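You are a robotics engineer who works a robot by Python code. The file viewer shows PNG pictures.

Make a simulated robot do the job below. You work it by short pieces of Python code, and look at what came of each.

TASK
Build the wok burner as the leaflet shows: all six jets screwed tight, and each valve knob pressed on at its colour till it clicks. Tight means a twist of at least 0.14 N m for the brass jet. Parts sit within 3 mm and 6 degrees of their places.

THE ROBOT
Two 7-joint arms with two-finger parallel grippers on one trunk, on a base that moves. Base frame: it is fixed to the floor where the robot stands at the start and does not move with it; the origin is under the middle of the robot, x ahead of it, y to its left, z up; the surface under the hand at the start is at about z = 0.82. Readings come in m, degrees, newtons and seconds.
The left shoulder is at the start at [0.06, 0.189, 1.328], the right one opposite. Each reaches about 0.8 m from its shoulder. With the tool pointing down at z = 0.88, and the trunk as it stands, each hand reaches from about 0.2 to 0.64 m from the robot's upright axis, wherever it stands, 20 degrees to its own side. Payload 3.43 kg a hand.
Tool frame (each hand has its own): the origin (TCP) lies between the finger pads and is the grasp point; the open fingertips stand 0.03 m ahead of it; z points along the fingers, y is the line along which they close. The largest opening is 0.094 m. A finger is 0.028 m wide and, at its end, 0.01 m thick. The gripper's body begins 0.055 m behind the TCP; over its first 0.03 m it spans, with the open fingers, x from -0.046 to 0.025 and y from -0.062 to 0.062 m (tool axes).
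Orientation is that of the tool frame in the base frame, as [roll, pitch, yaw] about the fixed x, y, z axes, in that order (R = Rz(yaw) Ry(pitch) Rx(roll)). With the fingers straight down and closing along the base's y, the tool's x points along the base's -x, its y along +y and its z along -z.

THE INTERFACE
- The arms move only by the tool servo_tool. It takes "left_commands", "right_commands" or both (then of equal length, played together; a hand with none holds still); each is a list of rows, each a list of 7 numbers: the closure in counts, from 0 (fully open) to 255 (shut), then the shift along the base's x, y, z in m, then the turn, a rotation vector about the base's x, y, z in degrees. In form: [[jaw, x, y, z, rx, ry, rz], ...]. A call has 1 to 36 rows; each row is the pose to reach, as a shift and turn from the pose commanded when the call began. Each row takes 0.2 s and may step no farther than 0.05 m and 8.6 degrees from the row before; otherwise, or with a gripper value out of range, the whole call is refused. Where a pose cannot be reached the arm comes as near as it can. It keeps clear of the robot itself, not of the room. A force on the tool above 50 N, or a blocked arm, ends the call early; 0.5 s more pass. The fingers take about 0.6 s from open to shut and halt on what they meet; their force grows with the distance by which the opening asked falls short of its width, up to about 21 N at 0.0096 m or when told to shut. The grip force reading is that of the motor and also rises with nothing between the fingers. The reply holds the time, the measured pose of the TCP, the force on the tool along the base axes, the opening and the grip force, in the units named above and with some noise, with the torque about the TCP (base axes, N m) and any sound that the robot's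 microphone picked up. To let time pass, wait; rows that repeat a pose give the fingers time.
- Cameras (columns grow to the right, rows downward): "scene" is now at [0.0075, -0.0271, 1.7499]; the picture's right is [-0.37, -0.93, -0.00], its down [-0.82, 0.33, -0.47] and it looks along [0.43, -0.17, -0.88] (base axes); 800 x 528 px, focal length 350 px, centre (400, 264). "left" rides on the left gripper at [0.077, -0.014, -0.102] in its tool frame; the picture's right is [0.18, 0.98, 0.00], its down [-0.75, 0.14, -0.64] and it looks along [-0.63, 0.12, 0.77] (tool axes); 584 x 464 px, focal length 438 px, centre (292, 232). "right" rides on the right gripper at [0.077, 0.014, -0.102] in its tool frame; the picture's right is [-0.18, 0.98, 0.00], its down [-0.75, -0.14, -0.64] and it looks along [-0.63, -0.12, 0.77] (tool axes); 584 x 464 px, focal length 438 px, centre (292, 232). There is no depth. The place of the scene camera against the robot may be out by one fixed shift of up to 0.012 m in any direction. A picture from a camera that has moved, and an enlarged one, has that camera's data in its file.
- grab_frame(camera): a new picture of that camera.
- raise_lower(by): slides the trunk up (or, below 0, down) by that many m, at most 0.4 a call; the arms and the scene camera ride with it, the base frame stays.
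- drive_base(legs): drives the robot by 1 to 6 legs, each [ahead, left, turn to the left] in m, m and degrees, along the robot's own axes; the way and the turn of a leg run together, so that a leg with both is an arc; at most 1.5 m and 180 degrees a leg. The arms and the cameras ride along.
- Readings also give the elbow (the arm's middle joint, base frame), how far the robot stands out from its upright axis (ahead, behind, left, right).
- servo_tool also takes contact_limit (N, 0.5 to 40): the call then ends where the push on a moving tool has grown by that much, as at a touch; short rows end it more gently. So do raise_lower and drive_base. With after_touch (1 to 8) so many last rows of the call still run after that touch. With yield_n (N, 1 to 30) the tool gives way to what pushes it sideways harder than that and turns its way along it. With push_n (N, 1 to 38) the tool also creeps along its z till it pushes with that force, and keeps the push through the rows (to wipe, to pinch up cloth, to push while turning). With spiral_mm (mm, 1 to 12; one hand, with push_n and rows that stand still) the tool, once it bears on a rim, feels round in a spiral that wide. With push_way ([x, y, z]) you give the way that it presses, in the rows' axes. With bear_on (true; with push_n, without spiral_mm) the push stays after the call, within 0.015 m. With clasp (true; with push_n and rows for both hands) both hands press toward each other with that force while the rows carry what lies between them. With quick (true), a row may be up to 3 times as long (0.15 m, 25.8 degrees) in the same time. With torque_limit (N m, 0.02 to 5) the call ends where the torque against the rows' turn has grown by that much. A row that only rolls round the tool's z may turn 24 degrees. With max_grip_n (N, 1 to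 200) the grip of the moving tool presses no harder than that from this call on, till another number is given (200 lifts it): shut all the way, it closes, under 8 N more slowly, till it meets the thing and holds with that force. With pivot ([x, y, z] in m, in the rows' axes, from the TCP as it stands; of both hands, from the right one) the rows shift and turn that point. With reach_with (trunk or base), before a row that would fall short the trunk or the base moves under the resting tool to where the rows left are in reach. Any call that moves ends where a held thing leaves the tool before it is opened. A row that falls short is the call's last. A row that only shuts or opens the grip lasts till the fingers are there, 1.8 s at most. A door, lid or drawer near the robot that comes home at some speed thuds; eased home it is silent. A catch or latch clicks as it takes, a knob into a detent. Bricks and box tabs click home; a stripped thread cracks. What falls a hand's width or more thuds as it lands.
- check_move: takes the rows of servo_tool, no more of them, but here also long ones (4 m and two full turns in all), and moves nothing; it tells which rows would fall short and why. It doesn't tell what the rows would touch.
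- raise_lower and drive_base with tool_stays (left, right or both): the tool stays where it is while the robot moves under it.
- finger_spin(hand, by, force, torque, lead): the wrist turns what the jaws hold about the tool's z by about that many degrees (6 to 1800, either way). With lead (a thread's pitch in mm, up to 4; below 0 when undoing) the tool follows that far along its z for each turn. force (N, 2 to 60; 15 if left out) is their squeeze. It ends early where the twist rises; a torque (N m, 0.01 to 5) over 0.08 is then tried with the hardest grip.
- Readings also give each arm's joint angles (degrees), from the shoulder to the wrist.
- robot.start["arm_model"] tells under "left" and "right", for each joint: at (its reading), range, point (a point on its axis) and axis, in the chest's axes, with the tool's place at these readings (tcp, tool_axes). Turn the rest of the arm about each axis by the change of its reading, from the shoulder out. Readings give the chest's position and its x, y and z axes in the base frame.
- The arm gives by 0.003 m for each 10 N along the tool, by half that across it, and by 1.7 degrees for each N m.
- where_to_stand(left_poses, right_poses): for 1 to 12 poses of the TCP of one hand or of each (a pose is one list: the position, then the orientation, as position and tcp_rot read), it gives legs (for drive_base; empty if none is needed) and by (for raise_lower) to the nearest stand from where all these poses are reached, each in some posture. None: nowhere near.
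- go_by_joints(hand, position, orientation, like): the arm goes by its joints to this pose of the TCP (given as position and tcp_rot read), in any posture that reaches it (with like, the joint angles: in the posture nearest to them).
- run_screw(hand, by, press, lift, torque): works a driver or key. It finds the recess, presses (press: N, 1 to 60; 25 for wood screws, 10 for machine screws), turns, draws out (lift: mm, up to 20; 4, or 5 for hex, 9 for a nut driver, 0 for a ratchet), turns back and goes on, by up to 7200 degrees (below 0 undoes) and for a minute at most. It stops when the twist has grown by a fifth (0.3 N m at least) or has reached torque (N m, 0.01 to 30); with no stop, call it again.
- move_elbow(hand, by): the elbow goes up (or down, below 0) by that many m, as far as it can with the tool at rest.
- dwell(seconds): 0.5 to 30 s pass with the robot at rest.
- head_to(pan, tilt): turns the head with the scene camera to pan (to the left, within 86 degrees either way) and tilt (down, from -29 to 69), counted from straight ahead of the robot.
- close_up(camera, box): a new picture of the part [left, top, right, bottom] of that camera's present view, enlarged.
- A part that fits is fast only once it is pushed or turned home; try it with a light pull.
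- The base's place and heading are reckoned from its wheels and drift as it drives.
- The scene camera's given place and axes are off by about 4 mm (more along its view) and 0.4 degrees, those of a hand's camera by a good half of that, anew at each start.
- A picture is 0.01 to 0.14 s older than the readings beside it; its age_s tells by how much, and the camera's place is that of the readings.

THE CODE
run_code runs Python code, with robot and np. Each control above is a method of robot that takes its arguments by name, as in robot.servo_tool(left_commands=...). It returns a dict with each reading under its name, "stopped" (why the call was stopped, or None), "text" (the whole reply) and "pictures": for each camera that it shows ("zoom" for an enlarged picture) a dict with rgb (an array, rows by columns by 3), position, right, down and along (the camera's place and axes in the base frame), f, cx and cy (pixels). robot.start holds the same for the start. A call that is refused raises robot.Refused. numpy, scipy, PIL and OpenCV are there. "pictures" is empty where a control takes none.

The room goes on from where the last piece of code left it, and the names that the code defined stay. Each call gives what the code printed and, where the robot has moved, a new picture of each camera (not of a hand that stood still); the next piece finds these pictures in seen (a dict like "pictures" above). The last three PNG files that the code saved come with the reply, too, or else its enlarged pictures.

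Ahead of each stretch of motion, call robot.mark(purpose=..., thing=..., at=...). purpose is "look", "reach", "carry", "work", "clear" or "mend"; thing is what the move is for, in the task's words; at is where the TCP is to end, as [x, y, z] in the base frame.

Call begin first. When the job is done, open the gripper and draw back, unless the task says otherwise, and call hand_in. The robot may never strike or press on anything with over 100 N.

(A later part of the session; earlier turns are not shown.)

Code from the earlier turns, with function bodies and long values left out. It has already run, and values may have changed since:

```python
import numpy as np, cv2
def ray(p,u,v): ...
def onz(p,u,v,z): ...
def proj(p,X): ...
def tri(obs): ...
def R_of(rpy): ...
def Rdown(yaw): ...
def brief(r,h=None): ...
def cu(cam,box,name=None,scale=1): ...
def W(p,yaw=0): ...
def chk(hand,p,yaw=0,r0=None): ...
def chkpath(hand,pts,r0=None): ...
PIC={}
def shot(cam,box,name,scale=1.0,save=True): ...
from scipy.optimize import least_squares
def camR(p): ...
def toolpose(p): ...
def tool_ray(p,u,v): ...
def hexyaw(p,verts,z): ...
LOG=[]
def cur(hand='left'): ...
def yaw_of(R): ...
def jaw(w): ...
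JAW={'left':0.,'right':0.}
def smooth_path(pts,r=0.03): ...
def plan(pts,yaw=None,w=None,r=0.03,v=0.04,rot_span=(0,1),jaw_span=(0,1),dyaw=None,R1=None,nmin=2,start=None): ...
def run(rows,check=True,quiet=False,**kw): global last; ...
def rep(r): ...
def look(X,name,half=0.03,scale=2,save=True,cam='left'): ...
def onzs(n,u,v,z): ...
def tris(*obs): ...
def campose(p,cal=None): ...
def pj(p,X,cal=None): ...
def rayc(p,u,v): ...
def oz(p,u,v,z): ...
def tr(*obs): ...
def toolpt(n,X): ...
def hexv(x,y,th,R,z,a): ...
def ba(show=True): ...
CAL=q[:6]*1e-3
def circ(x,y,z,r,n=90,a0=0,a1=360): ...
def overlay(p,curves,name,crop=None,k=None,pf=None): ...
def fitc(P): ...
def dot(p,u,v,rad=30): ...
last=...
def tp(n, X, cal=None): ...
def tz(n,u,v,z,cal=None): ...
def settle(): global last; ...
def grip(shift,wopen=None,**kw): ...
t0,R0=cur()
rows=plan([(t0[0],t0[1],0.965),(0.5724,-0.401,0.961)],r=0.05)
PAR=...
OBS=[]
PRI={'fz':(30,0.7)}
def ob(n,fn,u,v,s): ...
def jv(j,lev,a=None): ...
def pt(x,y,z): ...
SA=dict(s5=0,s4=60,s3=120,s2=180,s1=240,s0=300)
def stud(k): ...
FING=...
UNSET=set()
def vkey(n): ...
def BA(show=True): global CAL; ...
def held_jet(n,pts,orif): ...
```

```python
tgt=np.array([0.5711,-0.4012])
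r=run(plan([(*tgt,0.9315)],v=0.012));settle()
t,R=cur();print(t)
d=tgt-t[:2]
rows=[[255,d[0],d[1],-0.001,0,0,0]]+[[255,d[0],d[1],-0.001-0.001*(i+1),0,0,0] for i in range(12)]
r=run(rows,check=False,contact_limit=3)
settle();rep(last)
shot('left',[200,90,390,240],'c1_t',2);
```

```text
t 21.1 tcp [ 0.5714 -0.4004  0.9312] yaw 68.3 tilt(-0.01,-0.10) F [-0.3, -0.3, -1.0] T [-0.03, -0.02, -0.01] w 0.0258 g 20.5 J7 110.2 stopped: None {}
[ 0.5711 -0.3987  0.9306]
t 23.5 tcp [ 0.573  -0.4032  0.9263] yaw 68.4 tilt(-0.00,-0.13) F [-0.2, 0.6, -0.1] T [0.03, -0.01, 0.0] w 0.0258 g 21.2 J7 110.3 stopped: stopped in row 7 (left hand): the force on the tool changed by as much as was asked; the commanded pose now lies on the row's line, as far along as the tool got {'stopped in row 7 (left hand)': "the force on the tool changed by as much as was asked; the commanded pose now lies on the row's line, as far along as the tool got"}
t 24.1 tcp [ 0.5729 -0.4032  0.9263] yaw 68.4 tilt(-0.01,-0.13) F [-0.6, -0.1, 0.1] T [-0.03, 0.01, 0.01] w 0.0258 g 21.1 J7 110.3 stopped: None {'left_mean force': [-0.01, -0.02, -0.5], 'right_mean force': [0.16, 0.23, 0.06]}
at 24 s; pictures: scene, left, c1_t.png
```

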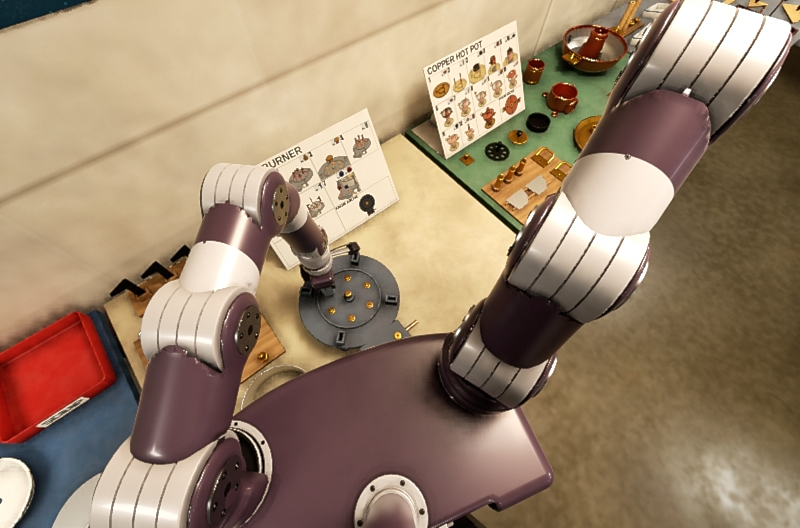

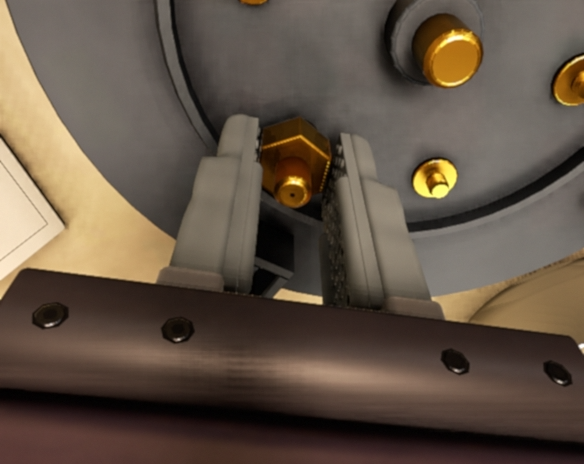

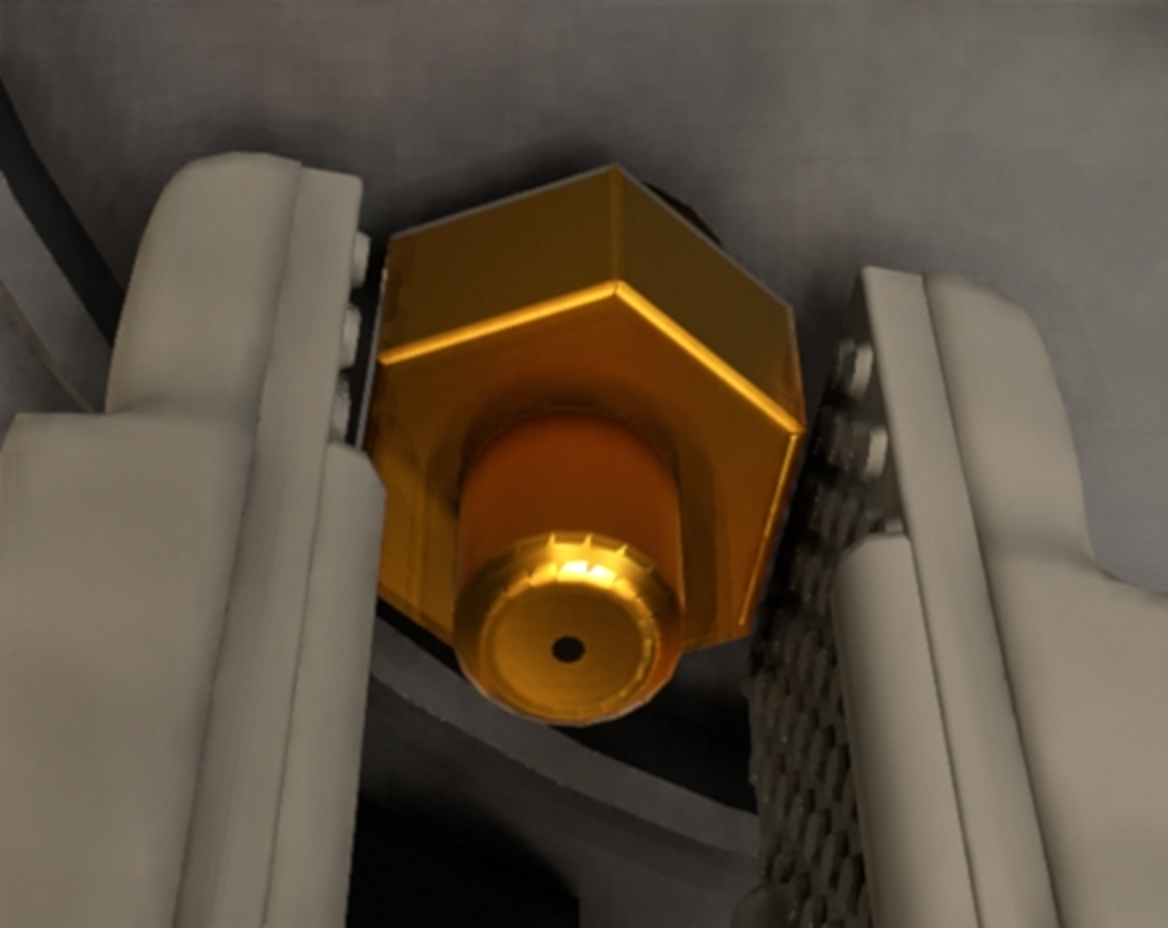

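```python
robot.mark(purpose='work',thing='brass jet 1',at=[0.5711,-0.4012,0.92])
d=np.array([-0.0012,0.0020])
rows=[[255,*(d*f),0,0,0,0] for f in (0.4,0.8,1,1,1,1)]
r=run(rows,check=False,push_n=5)
print(r['text'])
shot('left',[200,90,390,240],'c1_t2',2);
```

```text
t 25.4 tcp [ 0.5712 -0.4026  0.9263] yaw 68.4 tilt(0.15,-0.31) F [1.0, -1.3, 4.3] T [-0.04, -0.04, 0.02] w 0.0258 g 20.8 J7 110.1 stopped: None {'left_mean force': [0.96, -2.12, 4.31], 'right_mean force': [0.03, 0.14, 0.0]}
time_s: 25.4
left_position: [0.5712, -0.4022, 0.9259]
left_tcp_rot: [-179.7, -0.4, -111.7]
left_ft_force: [1.0, -1.3, 4.3]
left_mean force: [0.96, -2.12, 4.31]
left_wrist_torque: [-0.04, -0.04, 0.02]
left_grip_width: 0.0258
left_gripper_force: 20.8
left_joint angles: [-27.4, 72.0, 1.9, 92.9, 0.9, 12.7, 110.1]
left_elbow: [0.4998, -0.3301, 1.3904]
right_position: [0.2826, -0.7968, 1.14]
right_tcp_rot: [179.9, -0.2, 164.7]
right_ft_force: [0.0, 0.3, -0.4]
right_mean force: [0.03, 0.14, 0.0]
right_wrist_torque: [0.02, 0.02, -0.01]
right_grip_width: 0.0939
right_gripper_force: 0.0
right_joint angles: [55.0, 20.1, 19.6, 115.3, -0.1, 24.9, -54.9]
right_elbow: [0.2322, -0.658, 1.5767]
left joints allow a turn about the tool's z of: [280.0, -60.0]
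trunk travel left (down, up): [-0.9, 0.09]
robot x, y, heading: [0.1588, -0.2891, -15.4]
stands out: [0.476, 0.253, 0.275, 0.522]
chest position: [0.1635, -0.2905, 1.3271]
chest axes: [[0.9645, -0.264, -0.0013], [0.264, 0.9645, 0.0017], [0.0008, -0.002, 1.0]]
head pan, tilt: [-21.8, 62.1]
at 25 s; pictures: scene, c1_t2.png
```

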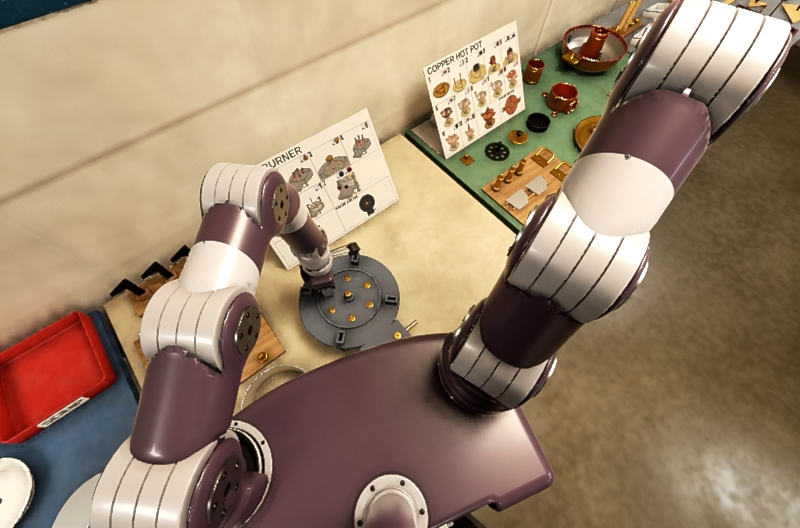

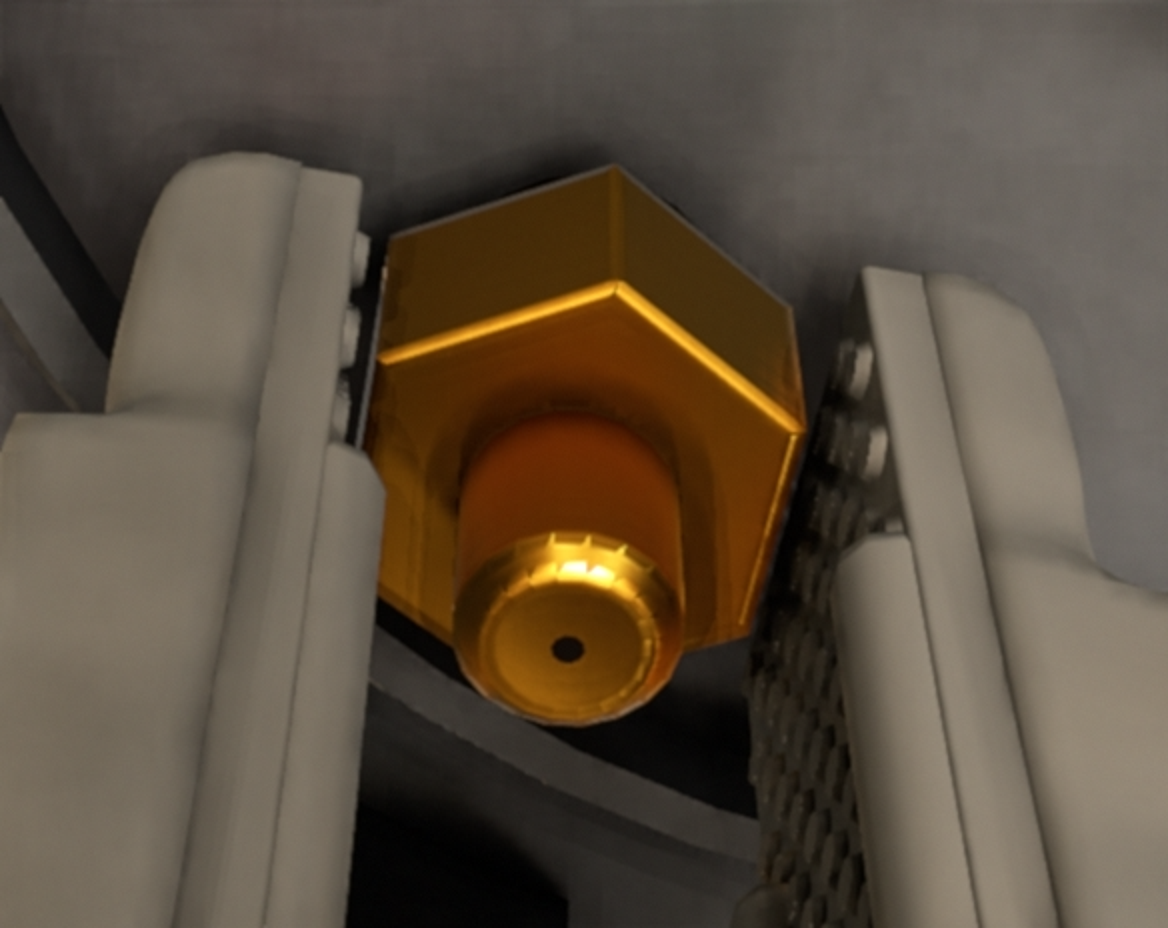

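```python
settle();rep(last)
shot('left',[370,0,584,215],'c1_n',2)
print(pj('c1_n',stud('s4')(PAR)),pj('c1_n',pt('bx','by','cz')(PAR)),pj('c1_n',stud('s3')(PAR)))
shot('scene',[295,245,375,305],'c1_s',1.5);
```

```text
t 26.0 tcp [ 0.5711 -0.4025  0.9263] yaw 68.4 tilt(0.15,-0.30) F [1.6, -2.1, 3.9] T [-0.05, -0.02, -0.02] w 0.0258 g 20.8 J7 110.2 stopped: None {'left_mean force': [0.96, -1.18, 4.34], 'right_mean force': [-0.15, -0.37, 0.19]}
[536.7586 834.6306] [598.4558 280.1357] [1204.8925  399.4792]
at 26 s; pictures: scene, c1_n.png, c1_s.png
```

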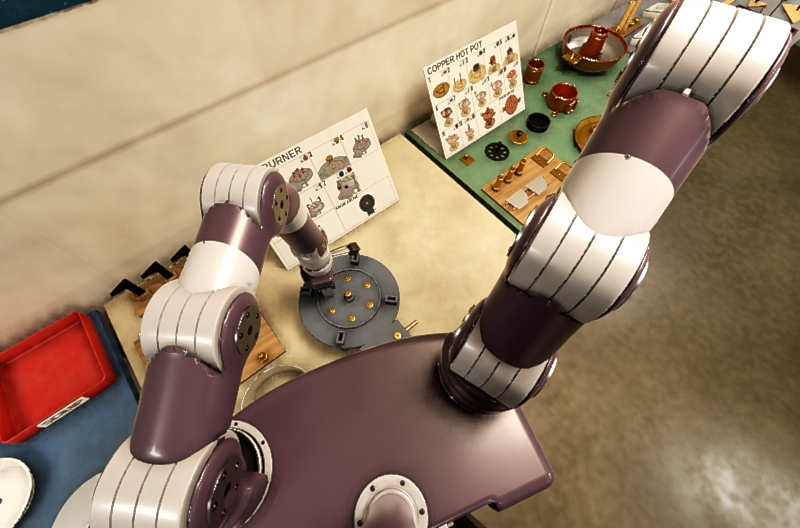

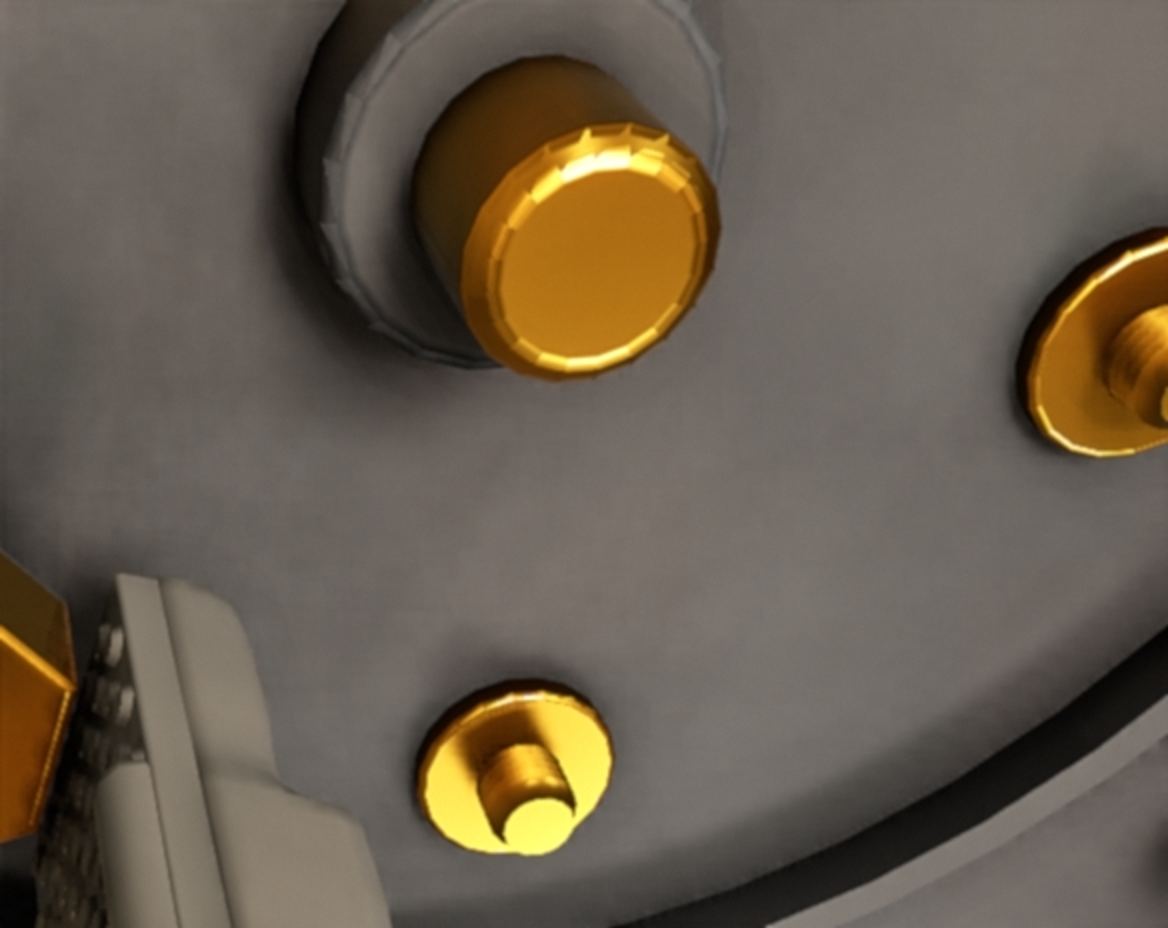

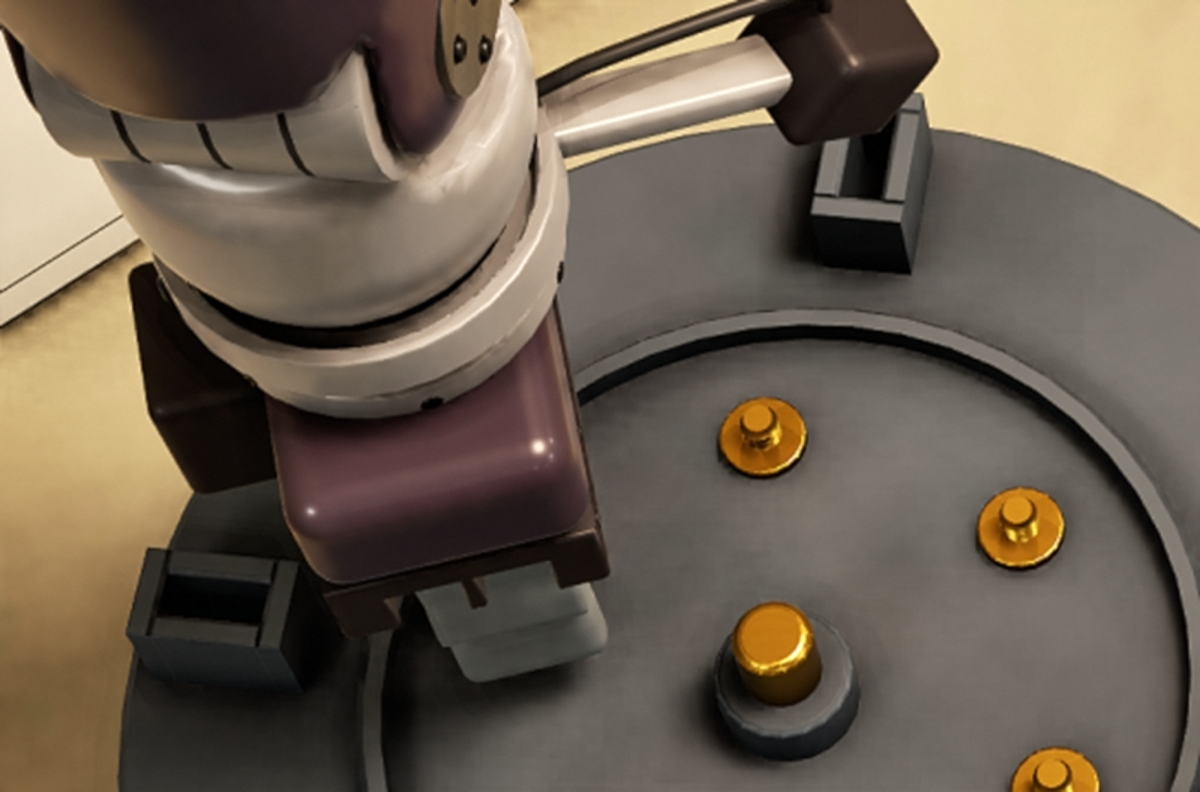

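```python
ob('c1_n',stud('s4'),539,826,1.5);ob('c1_n',pt('bx','by','cz'),598,264,2.5)
BA()
print(stud('s5')(PAR),cur()[0])
held_jet('c1_z',[(1,0,606,544),(1,60,728,641),(1,120,692,773),(1,300,449,594),(0,0,604,468),(0,60,719,560),(0,300,457,517)],dot('c1_z',573,786,16));
r=run([[255,0,0,0,0,0,0]]*3,check=False,push_n=8,spiral_mm=4)
print(r['text'][:900])
```

```text
cal [ 1.2156 -0.3892 -1.1503  0.2998 -2.5515 -1.0902] [0.5063 0.2756 0.9154 1.2851 1.5699 1.6802]
{'JR': ((13.43), (0.06)), 'JZ0': ((831.31), (1.02)), 'JH1': ((13.8), (0.14)), 'JH2': ((27.86), (0.18)), 'j1x': ((629.84), (0.26)), 'j1y': ((-186.54), (0.43)), 'j1t': ((7.94), (0.21)), 'j2x': ((558.18), (0.41)), 'j2y': ((-90.54), (0.64)), 'j2t': ((1.94), (0.27)), 'j0x': ((533.49), (0.45)), 'j0y': ((-171.0), (0.48)), 'j0t': ((28.82), (0.3)), 'redx': ((644.81), (0.41)), 'redy': ((-141.36), (0.67)), 'redz': ((852.43), (1.16)), 'bluex': ((686.51), (0.68)), 'bluey': ((-193.98), (0.7)), 'pegx': ((676.75), (0.62)), 'pegy': ((-108.56), (1.2)), 'pegz': ((843.69), (1.54)), 'fw': ((13.61), (0.14)), 'fz': ((30.14), (0.67)), 'bx': ((522.2), (0.32)), 'by': ((-433.01), (0.41)), 'bt': ((32.74), (0.14)), 'br': ((57.9), (0.19)), 'bz': ((890.27), (0.95)), 'cz': ((911.71), (1.0)), 'fy': ((0.84), (0.21))}
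views [[-0.38, -0.17, -0.13], [0.65, 0.27, -0.18], [0.12, 0.3, 0.12], [-0.1, -0.34, -0.11], [0.87, 0.45, 0.25], [-0.23, 0.07, 0.01], [0.08, -0.73, -0.13]]
rms 0.5953136839518459 [('lA_p', np.float64(2.3))]
[ 0.5709 -0.4017  0.8903] [ 0.5711 -0.4025  0.9263]
held [ 0.3468  0.042   9.2287 -0.1613] [-0.1  0.8  0.9  0.3  0.   0.8 -0.9  1.1 -0.3 -0.3 -0.6  0.4 -0.2 -1.   1.1 -2. ]
t 32.2 tcp [ 0.5712 -0.3998  0.9227] yaw 68.2 tilt(0.13,-0.82) F [-3.1, -6.3, -2.9] T [-0.16, 0.13, 0.03] w 0.0258 g 21.0 J7 107.3 stopped: stopped in row 3 (left hand): it sank and bears again, or is held from two sides; the commanded pose is now the measured one {'left_mean force': [0.79, -0.93, 6.78], 'right_mean force': [-0.07, -0.05, 0.09], 'the left tool went since the first touch': [-0.0001, 0.0021, -0.0042], 'stopped in row 3 (left hand)': 'it sank and bears again, or is held from two sides; the commanded pose is now the measured one'}
time_s: 32.2
left_position: [0.5709, -0.4014, 0.9227]
left_tcp_rot: [-179.6, -0.8, -111.7]
left_ft_force: [-3.1, -6.3, -2.9]
left_mean force: [0.79, -0.93, 6.78]
left_wrist_torque: [-0.16, 0.13, 0.03]
left_grip_width: 0.0258
left_gripper_force: 21.0
left_joint angles: [-26.9, 72.1, 2.7, 92.6, 3.3, 11.8, 107.3]
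left_elbow: [0.5023, -0.3312, 1.3842]
right_position: [0.2827, -0.7965, 1.1402]
right_tcp_rot: [179.9, -0.2, 164.7]
right_ft_force: [0.1, 0.2, -0.1]
right_mean force: [-0.07, -0.05, 0.09]
right_wrist_torque: [-0.03, -0.02, 0.0]
right_grip_width: 0.0939
right_gripper_force: 0.1
right_joint angles: [54.9, 20.0, 19.6, 115.4, -0.1, 25.0, -54.8]
right_elbow: [0.2331, -0.6589, 1.5748]
left joints allow a turn about the tool's z of: [280.0, -60.0]
the left tool went since the first touch: [-0.0001, 0.0021, -0.0042]
trunk travel left (down, up): [-0.9, 0.09]
robot x, y, heading: [0.1587, -
at 32 s; pictures: scene, left
```

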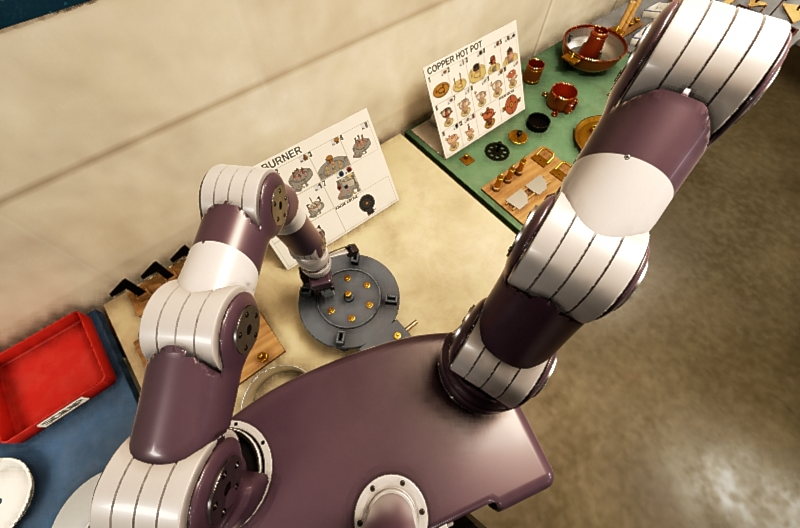

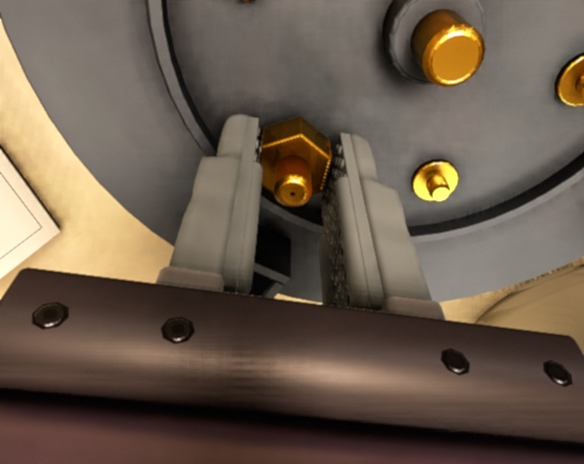

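```python
settle();rep(last);print(last['left_position'])
shot('left',[200,90,390,240],'c1_t3',2);shot('left',[370,0,584,215],'c1_n3',2)
print(pj('c1_n3',stud('s4')(PAR)),pj('c1_n3',pt('bx','by','cz')(PAR)))
```

```text
t 32.7 tcp [ 0.5712 -0.3998  0.9227] yaw 68.2 tilt(0.13,-0.77) F [-2.0, -4.6, -1.5] T [-0.13, 0.14, 0.01] w 0.0258 g 20.9 J7 107.4 stopped: None {'left_mean force': [-3.37, -5.56, -1.22], 'right_mean force': [-0.09, -0.1, 0.05]}
[0.5709, -0.4014, 0.9227]
[551.1389 831.8108] [615.5398 246.0495]
at 33 s; pictures: scene, c1_t3.png, c1_n3.png
```

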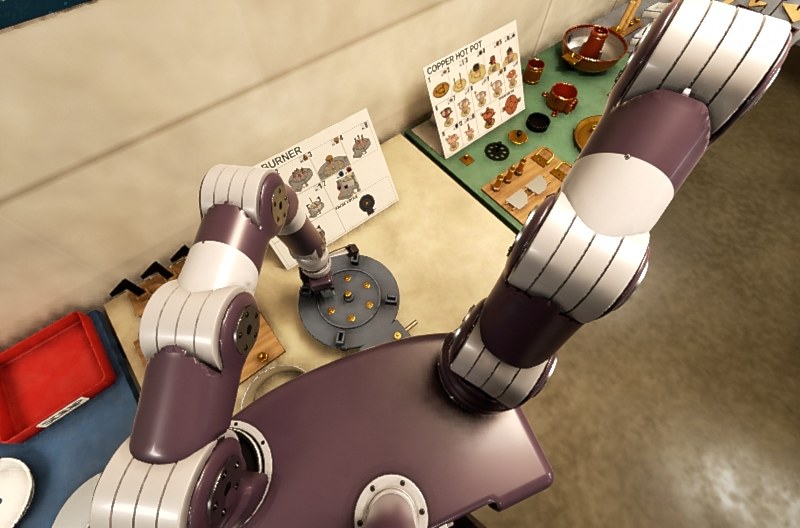

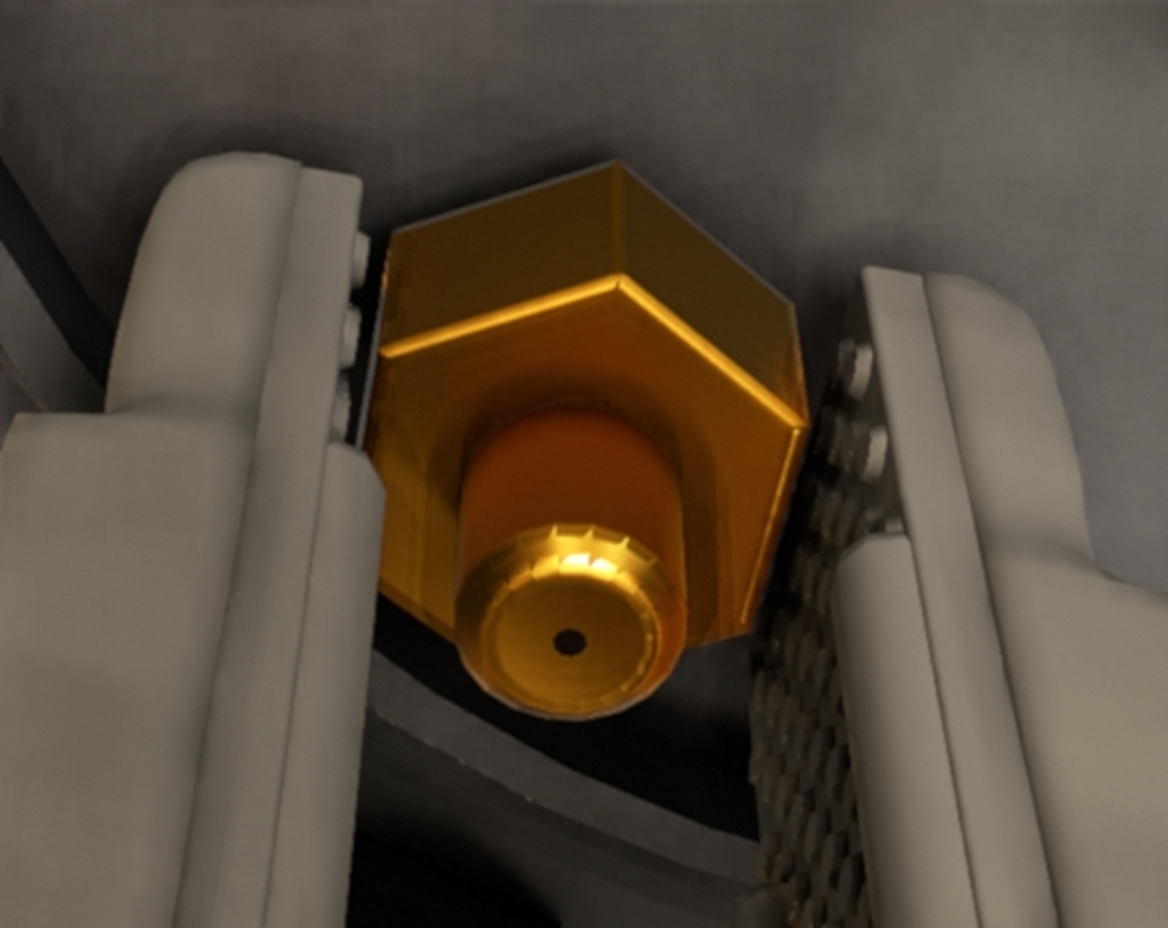

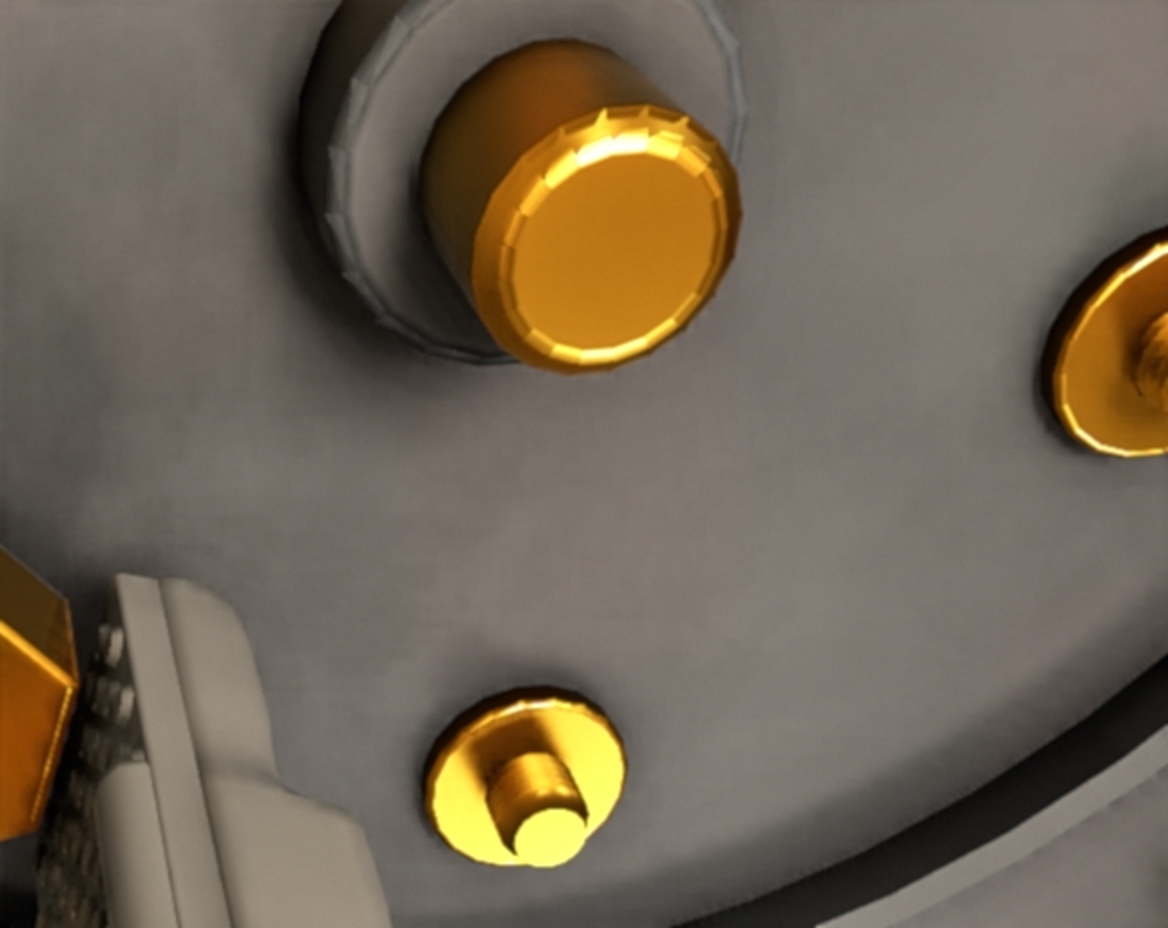

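```python
r=run([[255,-0.0004,-0.0011,-0.0008,0.6,0.1,0]]*2,check=False)
def spin(**kw):
    global last
    r=robot.finger_spin(hand='left',**kw);last=r;LOG.append(r['text']);rep(r);JAW['left']=jaw(r['left_grip_width']);return r
r=spin(by=360,lead=1.25,force=15,torque=0.2)
settle();rep(last)
shot('left',[200,90,390,240],'c1_s1',2);
```

```text
t 33.2 tcp [ 0.5714 -0.4     0.9221] yaw 68.3 tilt(0.36,-0.43) F [-1.8, -1.8, 2.0] T [-0.08, 0.09, 0.0] w 0.0258 g 21.1 J7 109.9 stopped: None {}
t 49.5 tcp [ 0.5708 -0.4032  0.9222] yaw -111.8 tilt(0.12,-0.50) F [0.3, -0.9, 1.0] T [0.01, 0.03, -0.01] w 0.0411 g 0.1 J7 -70.0 stopped: None {'left_mean force': [-0.25, -0.64, -0.05], 'right_mean force': [-0.01, 0.06, 0.03], 'fingers rolled': 360.0, 'strokes': 3}
t 50.0 tcp [ 0.5708 -0.4033  0.9222] yaw -111.8 tilt(0.13,-0.50) F [-0.7, -0.1, 0.3] T [0.03, 0.0, -0.03] w 0.0411 g 0.0 J7 -70.0 stopped: None {'left_mean force': [0.21, 0.03, -0.03], 'right_mean force': [-0.08, 0.01, 0.11]}
at 50 s; pictures: scene, left, c1_s1.png
```

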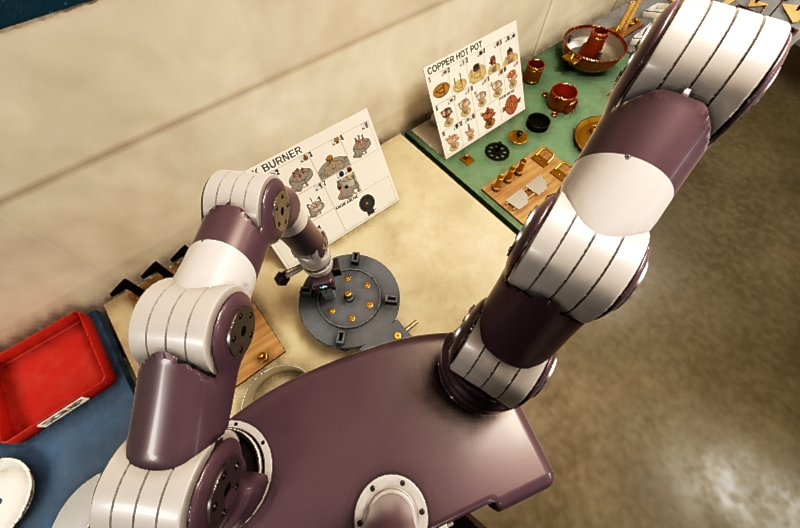

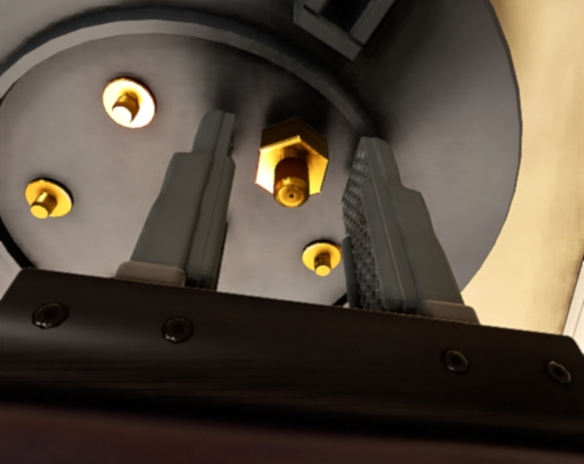

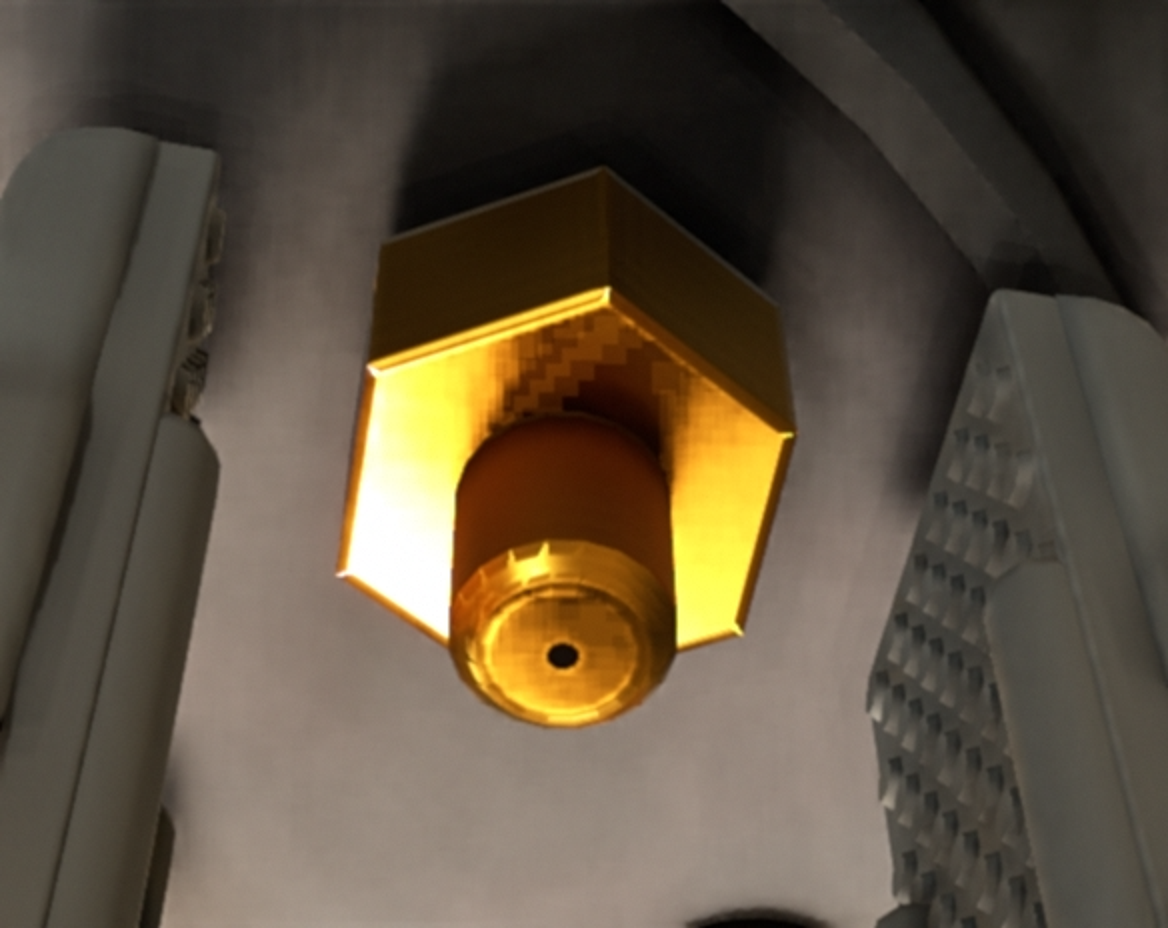

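```python
shot('left',[0,60,215,230],'c1_o1',2);shot('left',[270,220,370,300],'c1_o2',2)
print(pj('c1_o1',stud('s4')(PAR)),pj('c1_o1',stud('s3')(PAR)),pj('c1_o2',stud('s0')(PAR)))
```

```text
[656.5489 276.5402] [209.8463 809.1805] [624.4832 548.854 ]
at 50 s; pictures: c1_o1.png, c1_o2.png
```

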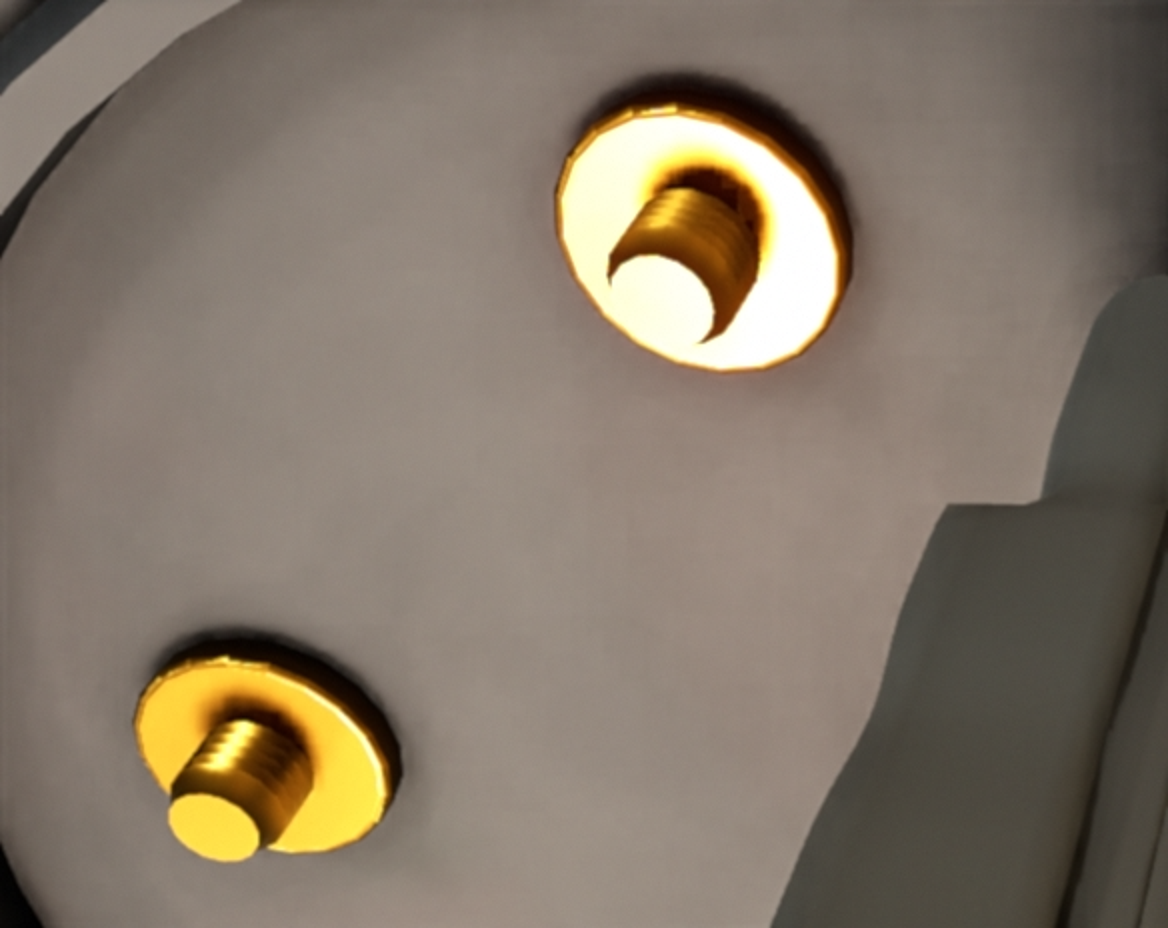

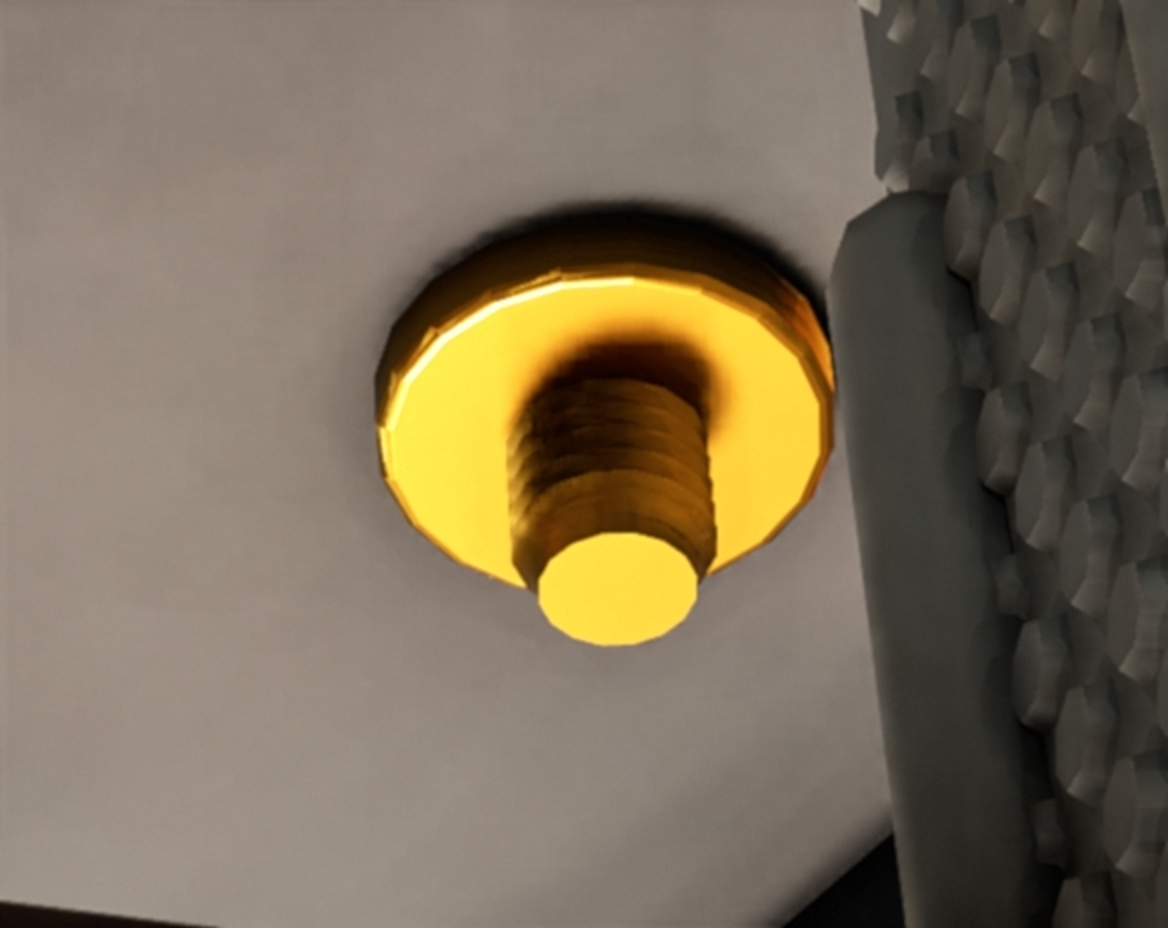

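```python
ob('c1_n3',stud('s4'),550,837,1.5);ob('c1_n3',pt('bx','by','cz'),614,250,2.5)
ob('c1_o1',stud('s4'),661,302,2);ob('c1_o1',stud('s3'),214,827,1.5);ob('c1_o2',stud('s0'),618,589,2)
PAR.update(ax=571,ay=-401,at=8,az=885)
def jv2(j,lev,a=None):
    def f(P):
        z=(P[j+'z']+(0,P['JH1'],P['JH2'])[lev])*1e-3
        return hexv(P[j+'x']*1e-3,P[j+'y']*1e-3,P[j+'t'],0 if a is None else P['JR']*1e-3,z,a or 0)
    return f
for l,a,u,v in [(1,60,609,286),(1,0,797,434),(1,300,742,637),(1,180,336,575),(1,120,368,368),(0,60,604,167),(0,120,382,243),(0,0,778,303)]: ob('c1_s1',jv2('a',l,a),u,v,3)
ob('c1_s1',jv2('a',2),*dot('c1_s1',562,656,24),1.5)
BA();print(stud('s5')(PAR))
```

```text
cal [ 1.7905 -0.3737 -1.928   1.2712 -2.9153 -1.6418] [0.3393 0.2393 0.7962 1.0605 1.4239 1.556 ]
{'JR': ((13.42), (0.06)), 'JZ0': ((831.93), (0.96)), 'JH1': ((13.87), (0.13)), 'JH2': ((27.92), (0.17)), 'j1x': ((629.69), (0.25)), 'j1y': ((-187.02), (0.36)), 'j1t': ((8.01), (0.2)), 'j2x': ((557.92), (0.37)), 'j2y': ((-91.08), (0.58)), 'j2t': ((2.0), (0.27)), 'j0x': ((533.32), (0.42)), 'j0y': ((-171.57), (0.38)), 'j0t': ((28.88), (0.29)), 'redx': ((644.63), (0.41)), 'redy': ((-141.82), (0.64)), 'redz': ((853.13), (1.1)), 'bluex': ((686.4), (0.68)), 'bluey': ((-194.44), (0.66)), 'pegx': ((676.51), (0.61)), 'pegy': ((-109.13), (1.17)), 'pegz': ((844.58), (1.48)), 'fw': ((13.71), (0.13)), 'fz': ((30.23), (0.66)), 'bx': ((522.1), (0.23)), 'by': ((-433.61), (0.21)), 'bt': ((32.66), (0.11)), 'br': ((57.79), (0.18)), 'bz': ((891.59), (0.75)), 'cz': ((912.79), (0.8)), 'fy': ((1.06), (0.16)), 'ax': ((570.75), (0.19)), 'ay': ((-402.65), (0.46)), 'at': ((8.87), (0.3)), 'az': ((886.05), (1.03))}
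views [[-0.05, -0.6, 0.17], [0.94, -0.09, -0.24], [0.12, 0.39, 0.25], [-0.13, -0.14, -0.08], [-0.12, -0.28, -0.02], [0.07, 0.15, -0.14], [0.85, 0.45, 0.22], [-0.24, 0.05, 0.0], [0.02, -0.72, -0.15]]
rms 0.6040887453103904 [('lA_p', np.float64(2.4))]
[ 0.5708 -0.4024  0.8916]
at 50 s; pictures: none, as the robot has not moved
```

```python
def z_on_axis(n,u,v,xy):
    c,d=rayc(n,u,v);s=((np.array(xy)-c[:2])@d[:2])/(d[:2]@d[:2]);return c[2]+s*d[2]
for n,k,a_,b_ in (('c1_o2','s0',(618,589),(607,440)),('c1_o1','s3',(214,827),(265,755)),('c1_o1','s4',(661,302),(702,238)),('c1_n3','s4',(550,837),(527,782))):
    xy=oz(n,*a_,PAR['bz']*1e-3)[:2];print(k,'washer top',z_on_axis(n,*b_,xy))
C=np.array([PAR['bx'],PAR['by']])*1e-3
top_in=[('c1_z',165,0),('c1_z',187,130),('c1_z',240,290),('c1_z',335,460),('c1_n3',820,925),('c1_n3',1168,725),('lA_b',580,519),('lA_b',975,150),('c1_full',800,376),('c1_full',1168,190),('c1_z',1000,758),('c1_z',1168,733),('c1_o1',0,215),('c1_o1',240,0)]
bot_in=[('c1_z',178,0),('c1_z',357,458),('c1_n3',680,925),('c1_n3',1168,655),('lA_b',580,507),('c1_full',800,363),('c1_full',1168,152),('c1_z',1000,728),('c1_z',1168,697)]
def res(q): return [np.linalg.norm(oz(n,u,v,q[1])[:2]-C)-q[0] for n,u,v in top_in]+[np.linalg.norm(oz(n,u,v,q[2])[:2]-C)-q[0] for n,u,v in bot_in]
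s=least_squares(res,[0.081,0.887,0.88]);print(s.x,np.round(s.fun*1e3,1))
```

```text
s0 washer top 0.8835540380085808
s3 washer top 0.882948699566154
s4 washer top 0.8826308032052131
s4 washer top 0.882954455864049
[0.0808 0.8885 0.8819] [-0.2 -0.2 -0.3 -0.1 -0.9 -1.  -0.3  0.9 -0.6  3.6 -0.5  0.2 -0.5 -0.4 -0.1  0.1 -0.8 -1.   0.   0.2  2.5 -0.4 -0.1]
at 50 s; pictures: none, as the robot has not moved
```

```python
r=spin(by=1440,lead=0.9,force=15,torque=0.2)
print(r['text'][-700:])
settle();rep(last)
shot('left',[200,90,390,240],'c1_s2',2);
```

```text
t 112.8 tcp [ 0.5718 -0.4015  0.9206] yaw -95.2 tilt(-0.52,-1.08) F [0.5, -0.5, -0.4] T [0.0, -0.01, 0.01] w 0.0401 g 0.0 J7 -56.8 stopped: the twist at the wrist rose to the torque asked for {'left_mean force': [0.15, 0.25, -0.02], 'right_mean force': [-0.23, -0.02, 0.01], 'fingers rolled': 881.0, 'strokes': 7}
968, 1.1386]
right_tcp_rot: [179.9, -0.2, 164.7]
right_ft_force: [-0.4, -1.2, -0.1]
right_mean force: [-0.23, -0.02, 0.01]
right_wrist_torque: [-0.01, -0.01, 0.02]
right_grip_width: 0.0939
right_gripper_force: 0.1
right_joint angles: [55.0, 20.2, 19.6, 115.3, -0.1, 25.0, -55.0]
right_elbow: [0.232, -0.6589, 1.5783]
trunk travel left (down, up): [-0.9, 0.09]
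robot x, y, heading: [0.1588, -0.2891, -15.4]
stands out: [0.477, 0.253, 0.275, 0.522]
chest position: [0.1637, -0.2901, 1.328]
chest axes: [[0.9645, -0.264, -0.0014], [0.264, 0.9645, 0.0015], [0.0009, -0.0018, 1.0]]
head pan, tilt: [-21.8, 62.1]
fingers rolled: 881.0
strokes: 7
stopped: the twist at the wrist rose to the torque asked for
t 113.3 tcp [ 0.5718 -0.4015  0.9206] yaw -95.2 tilt(-0.52,-1.08) F [-0.6, 0.2, 0.2] T [-0.01, 0.0, 0.01] w 0.0401 g 0.0 J7 -56.8 stopped: None {'left_mean force': [0.23, 0.15, 0.13], 'right_mean force': [-0.55, 0.27, 0.21]}
at 113 s; pictures: scene, left, c1_s2.png
```

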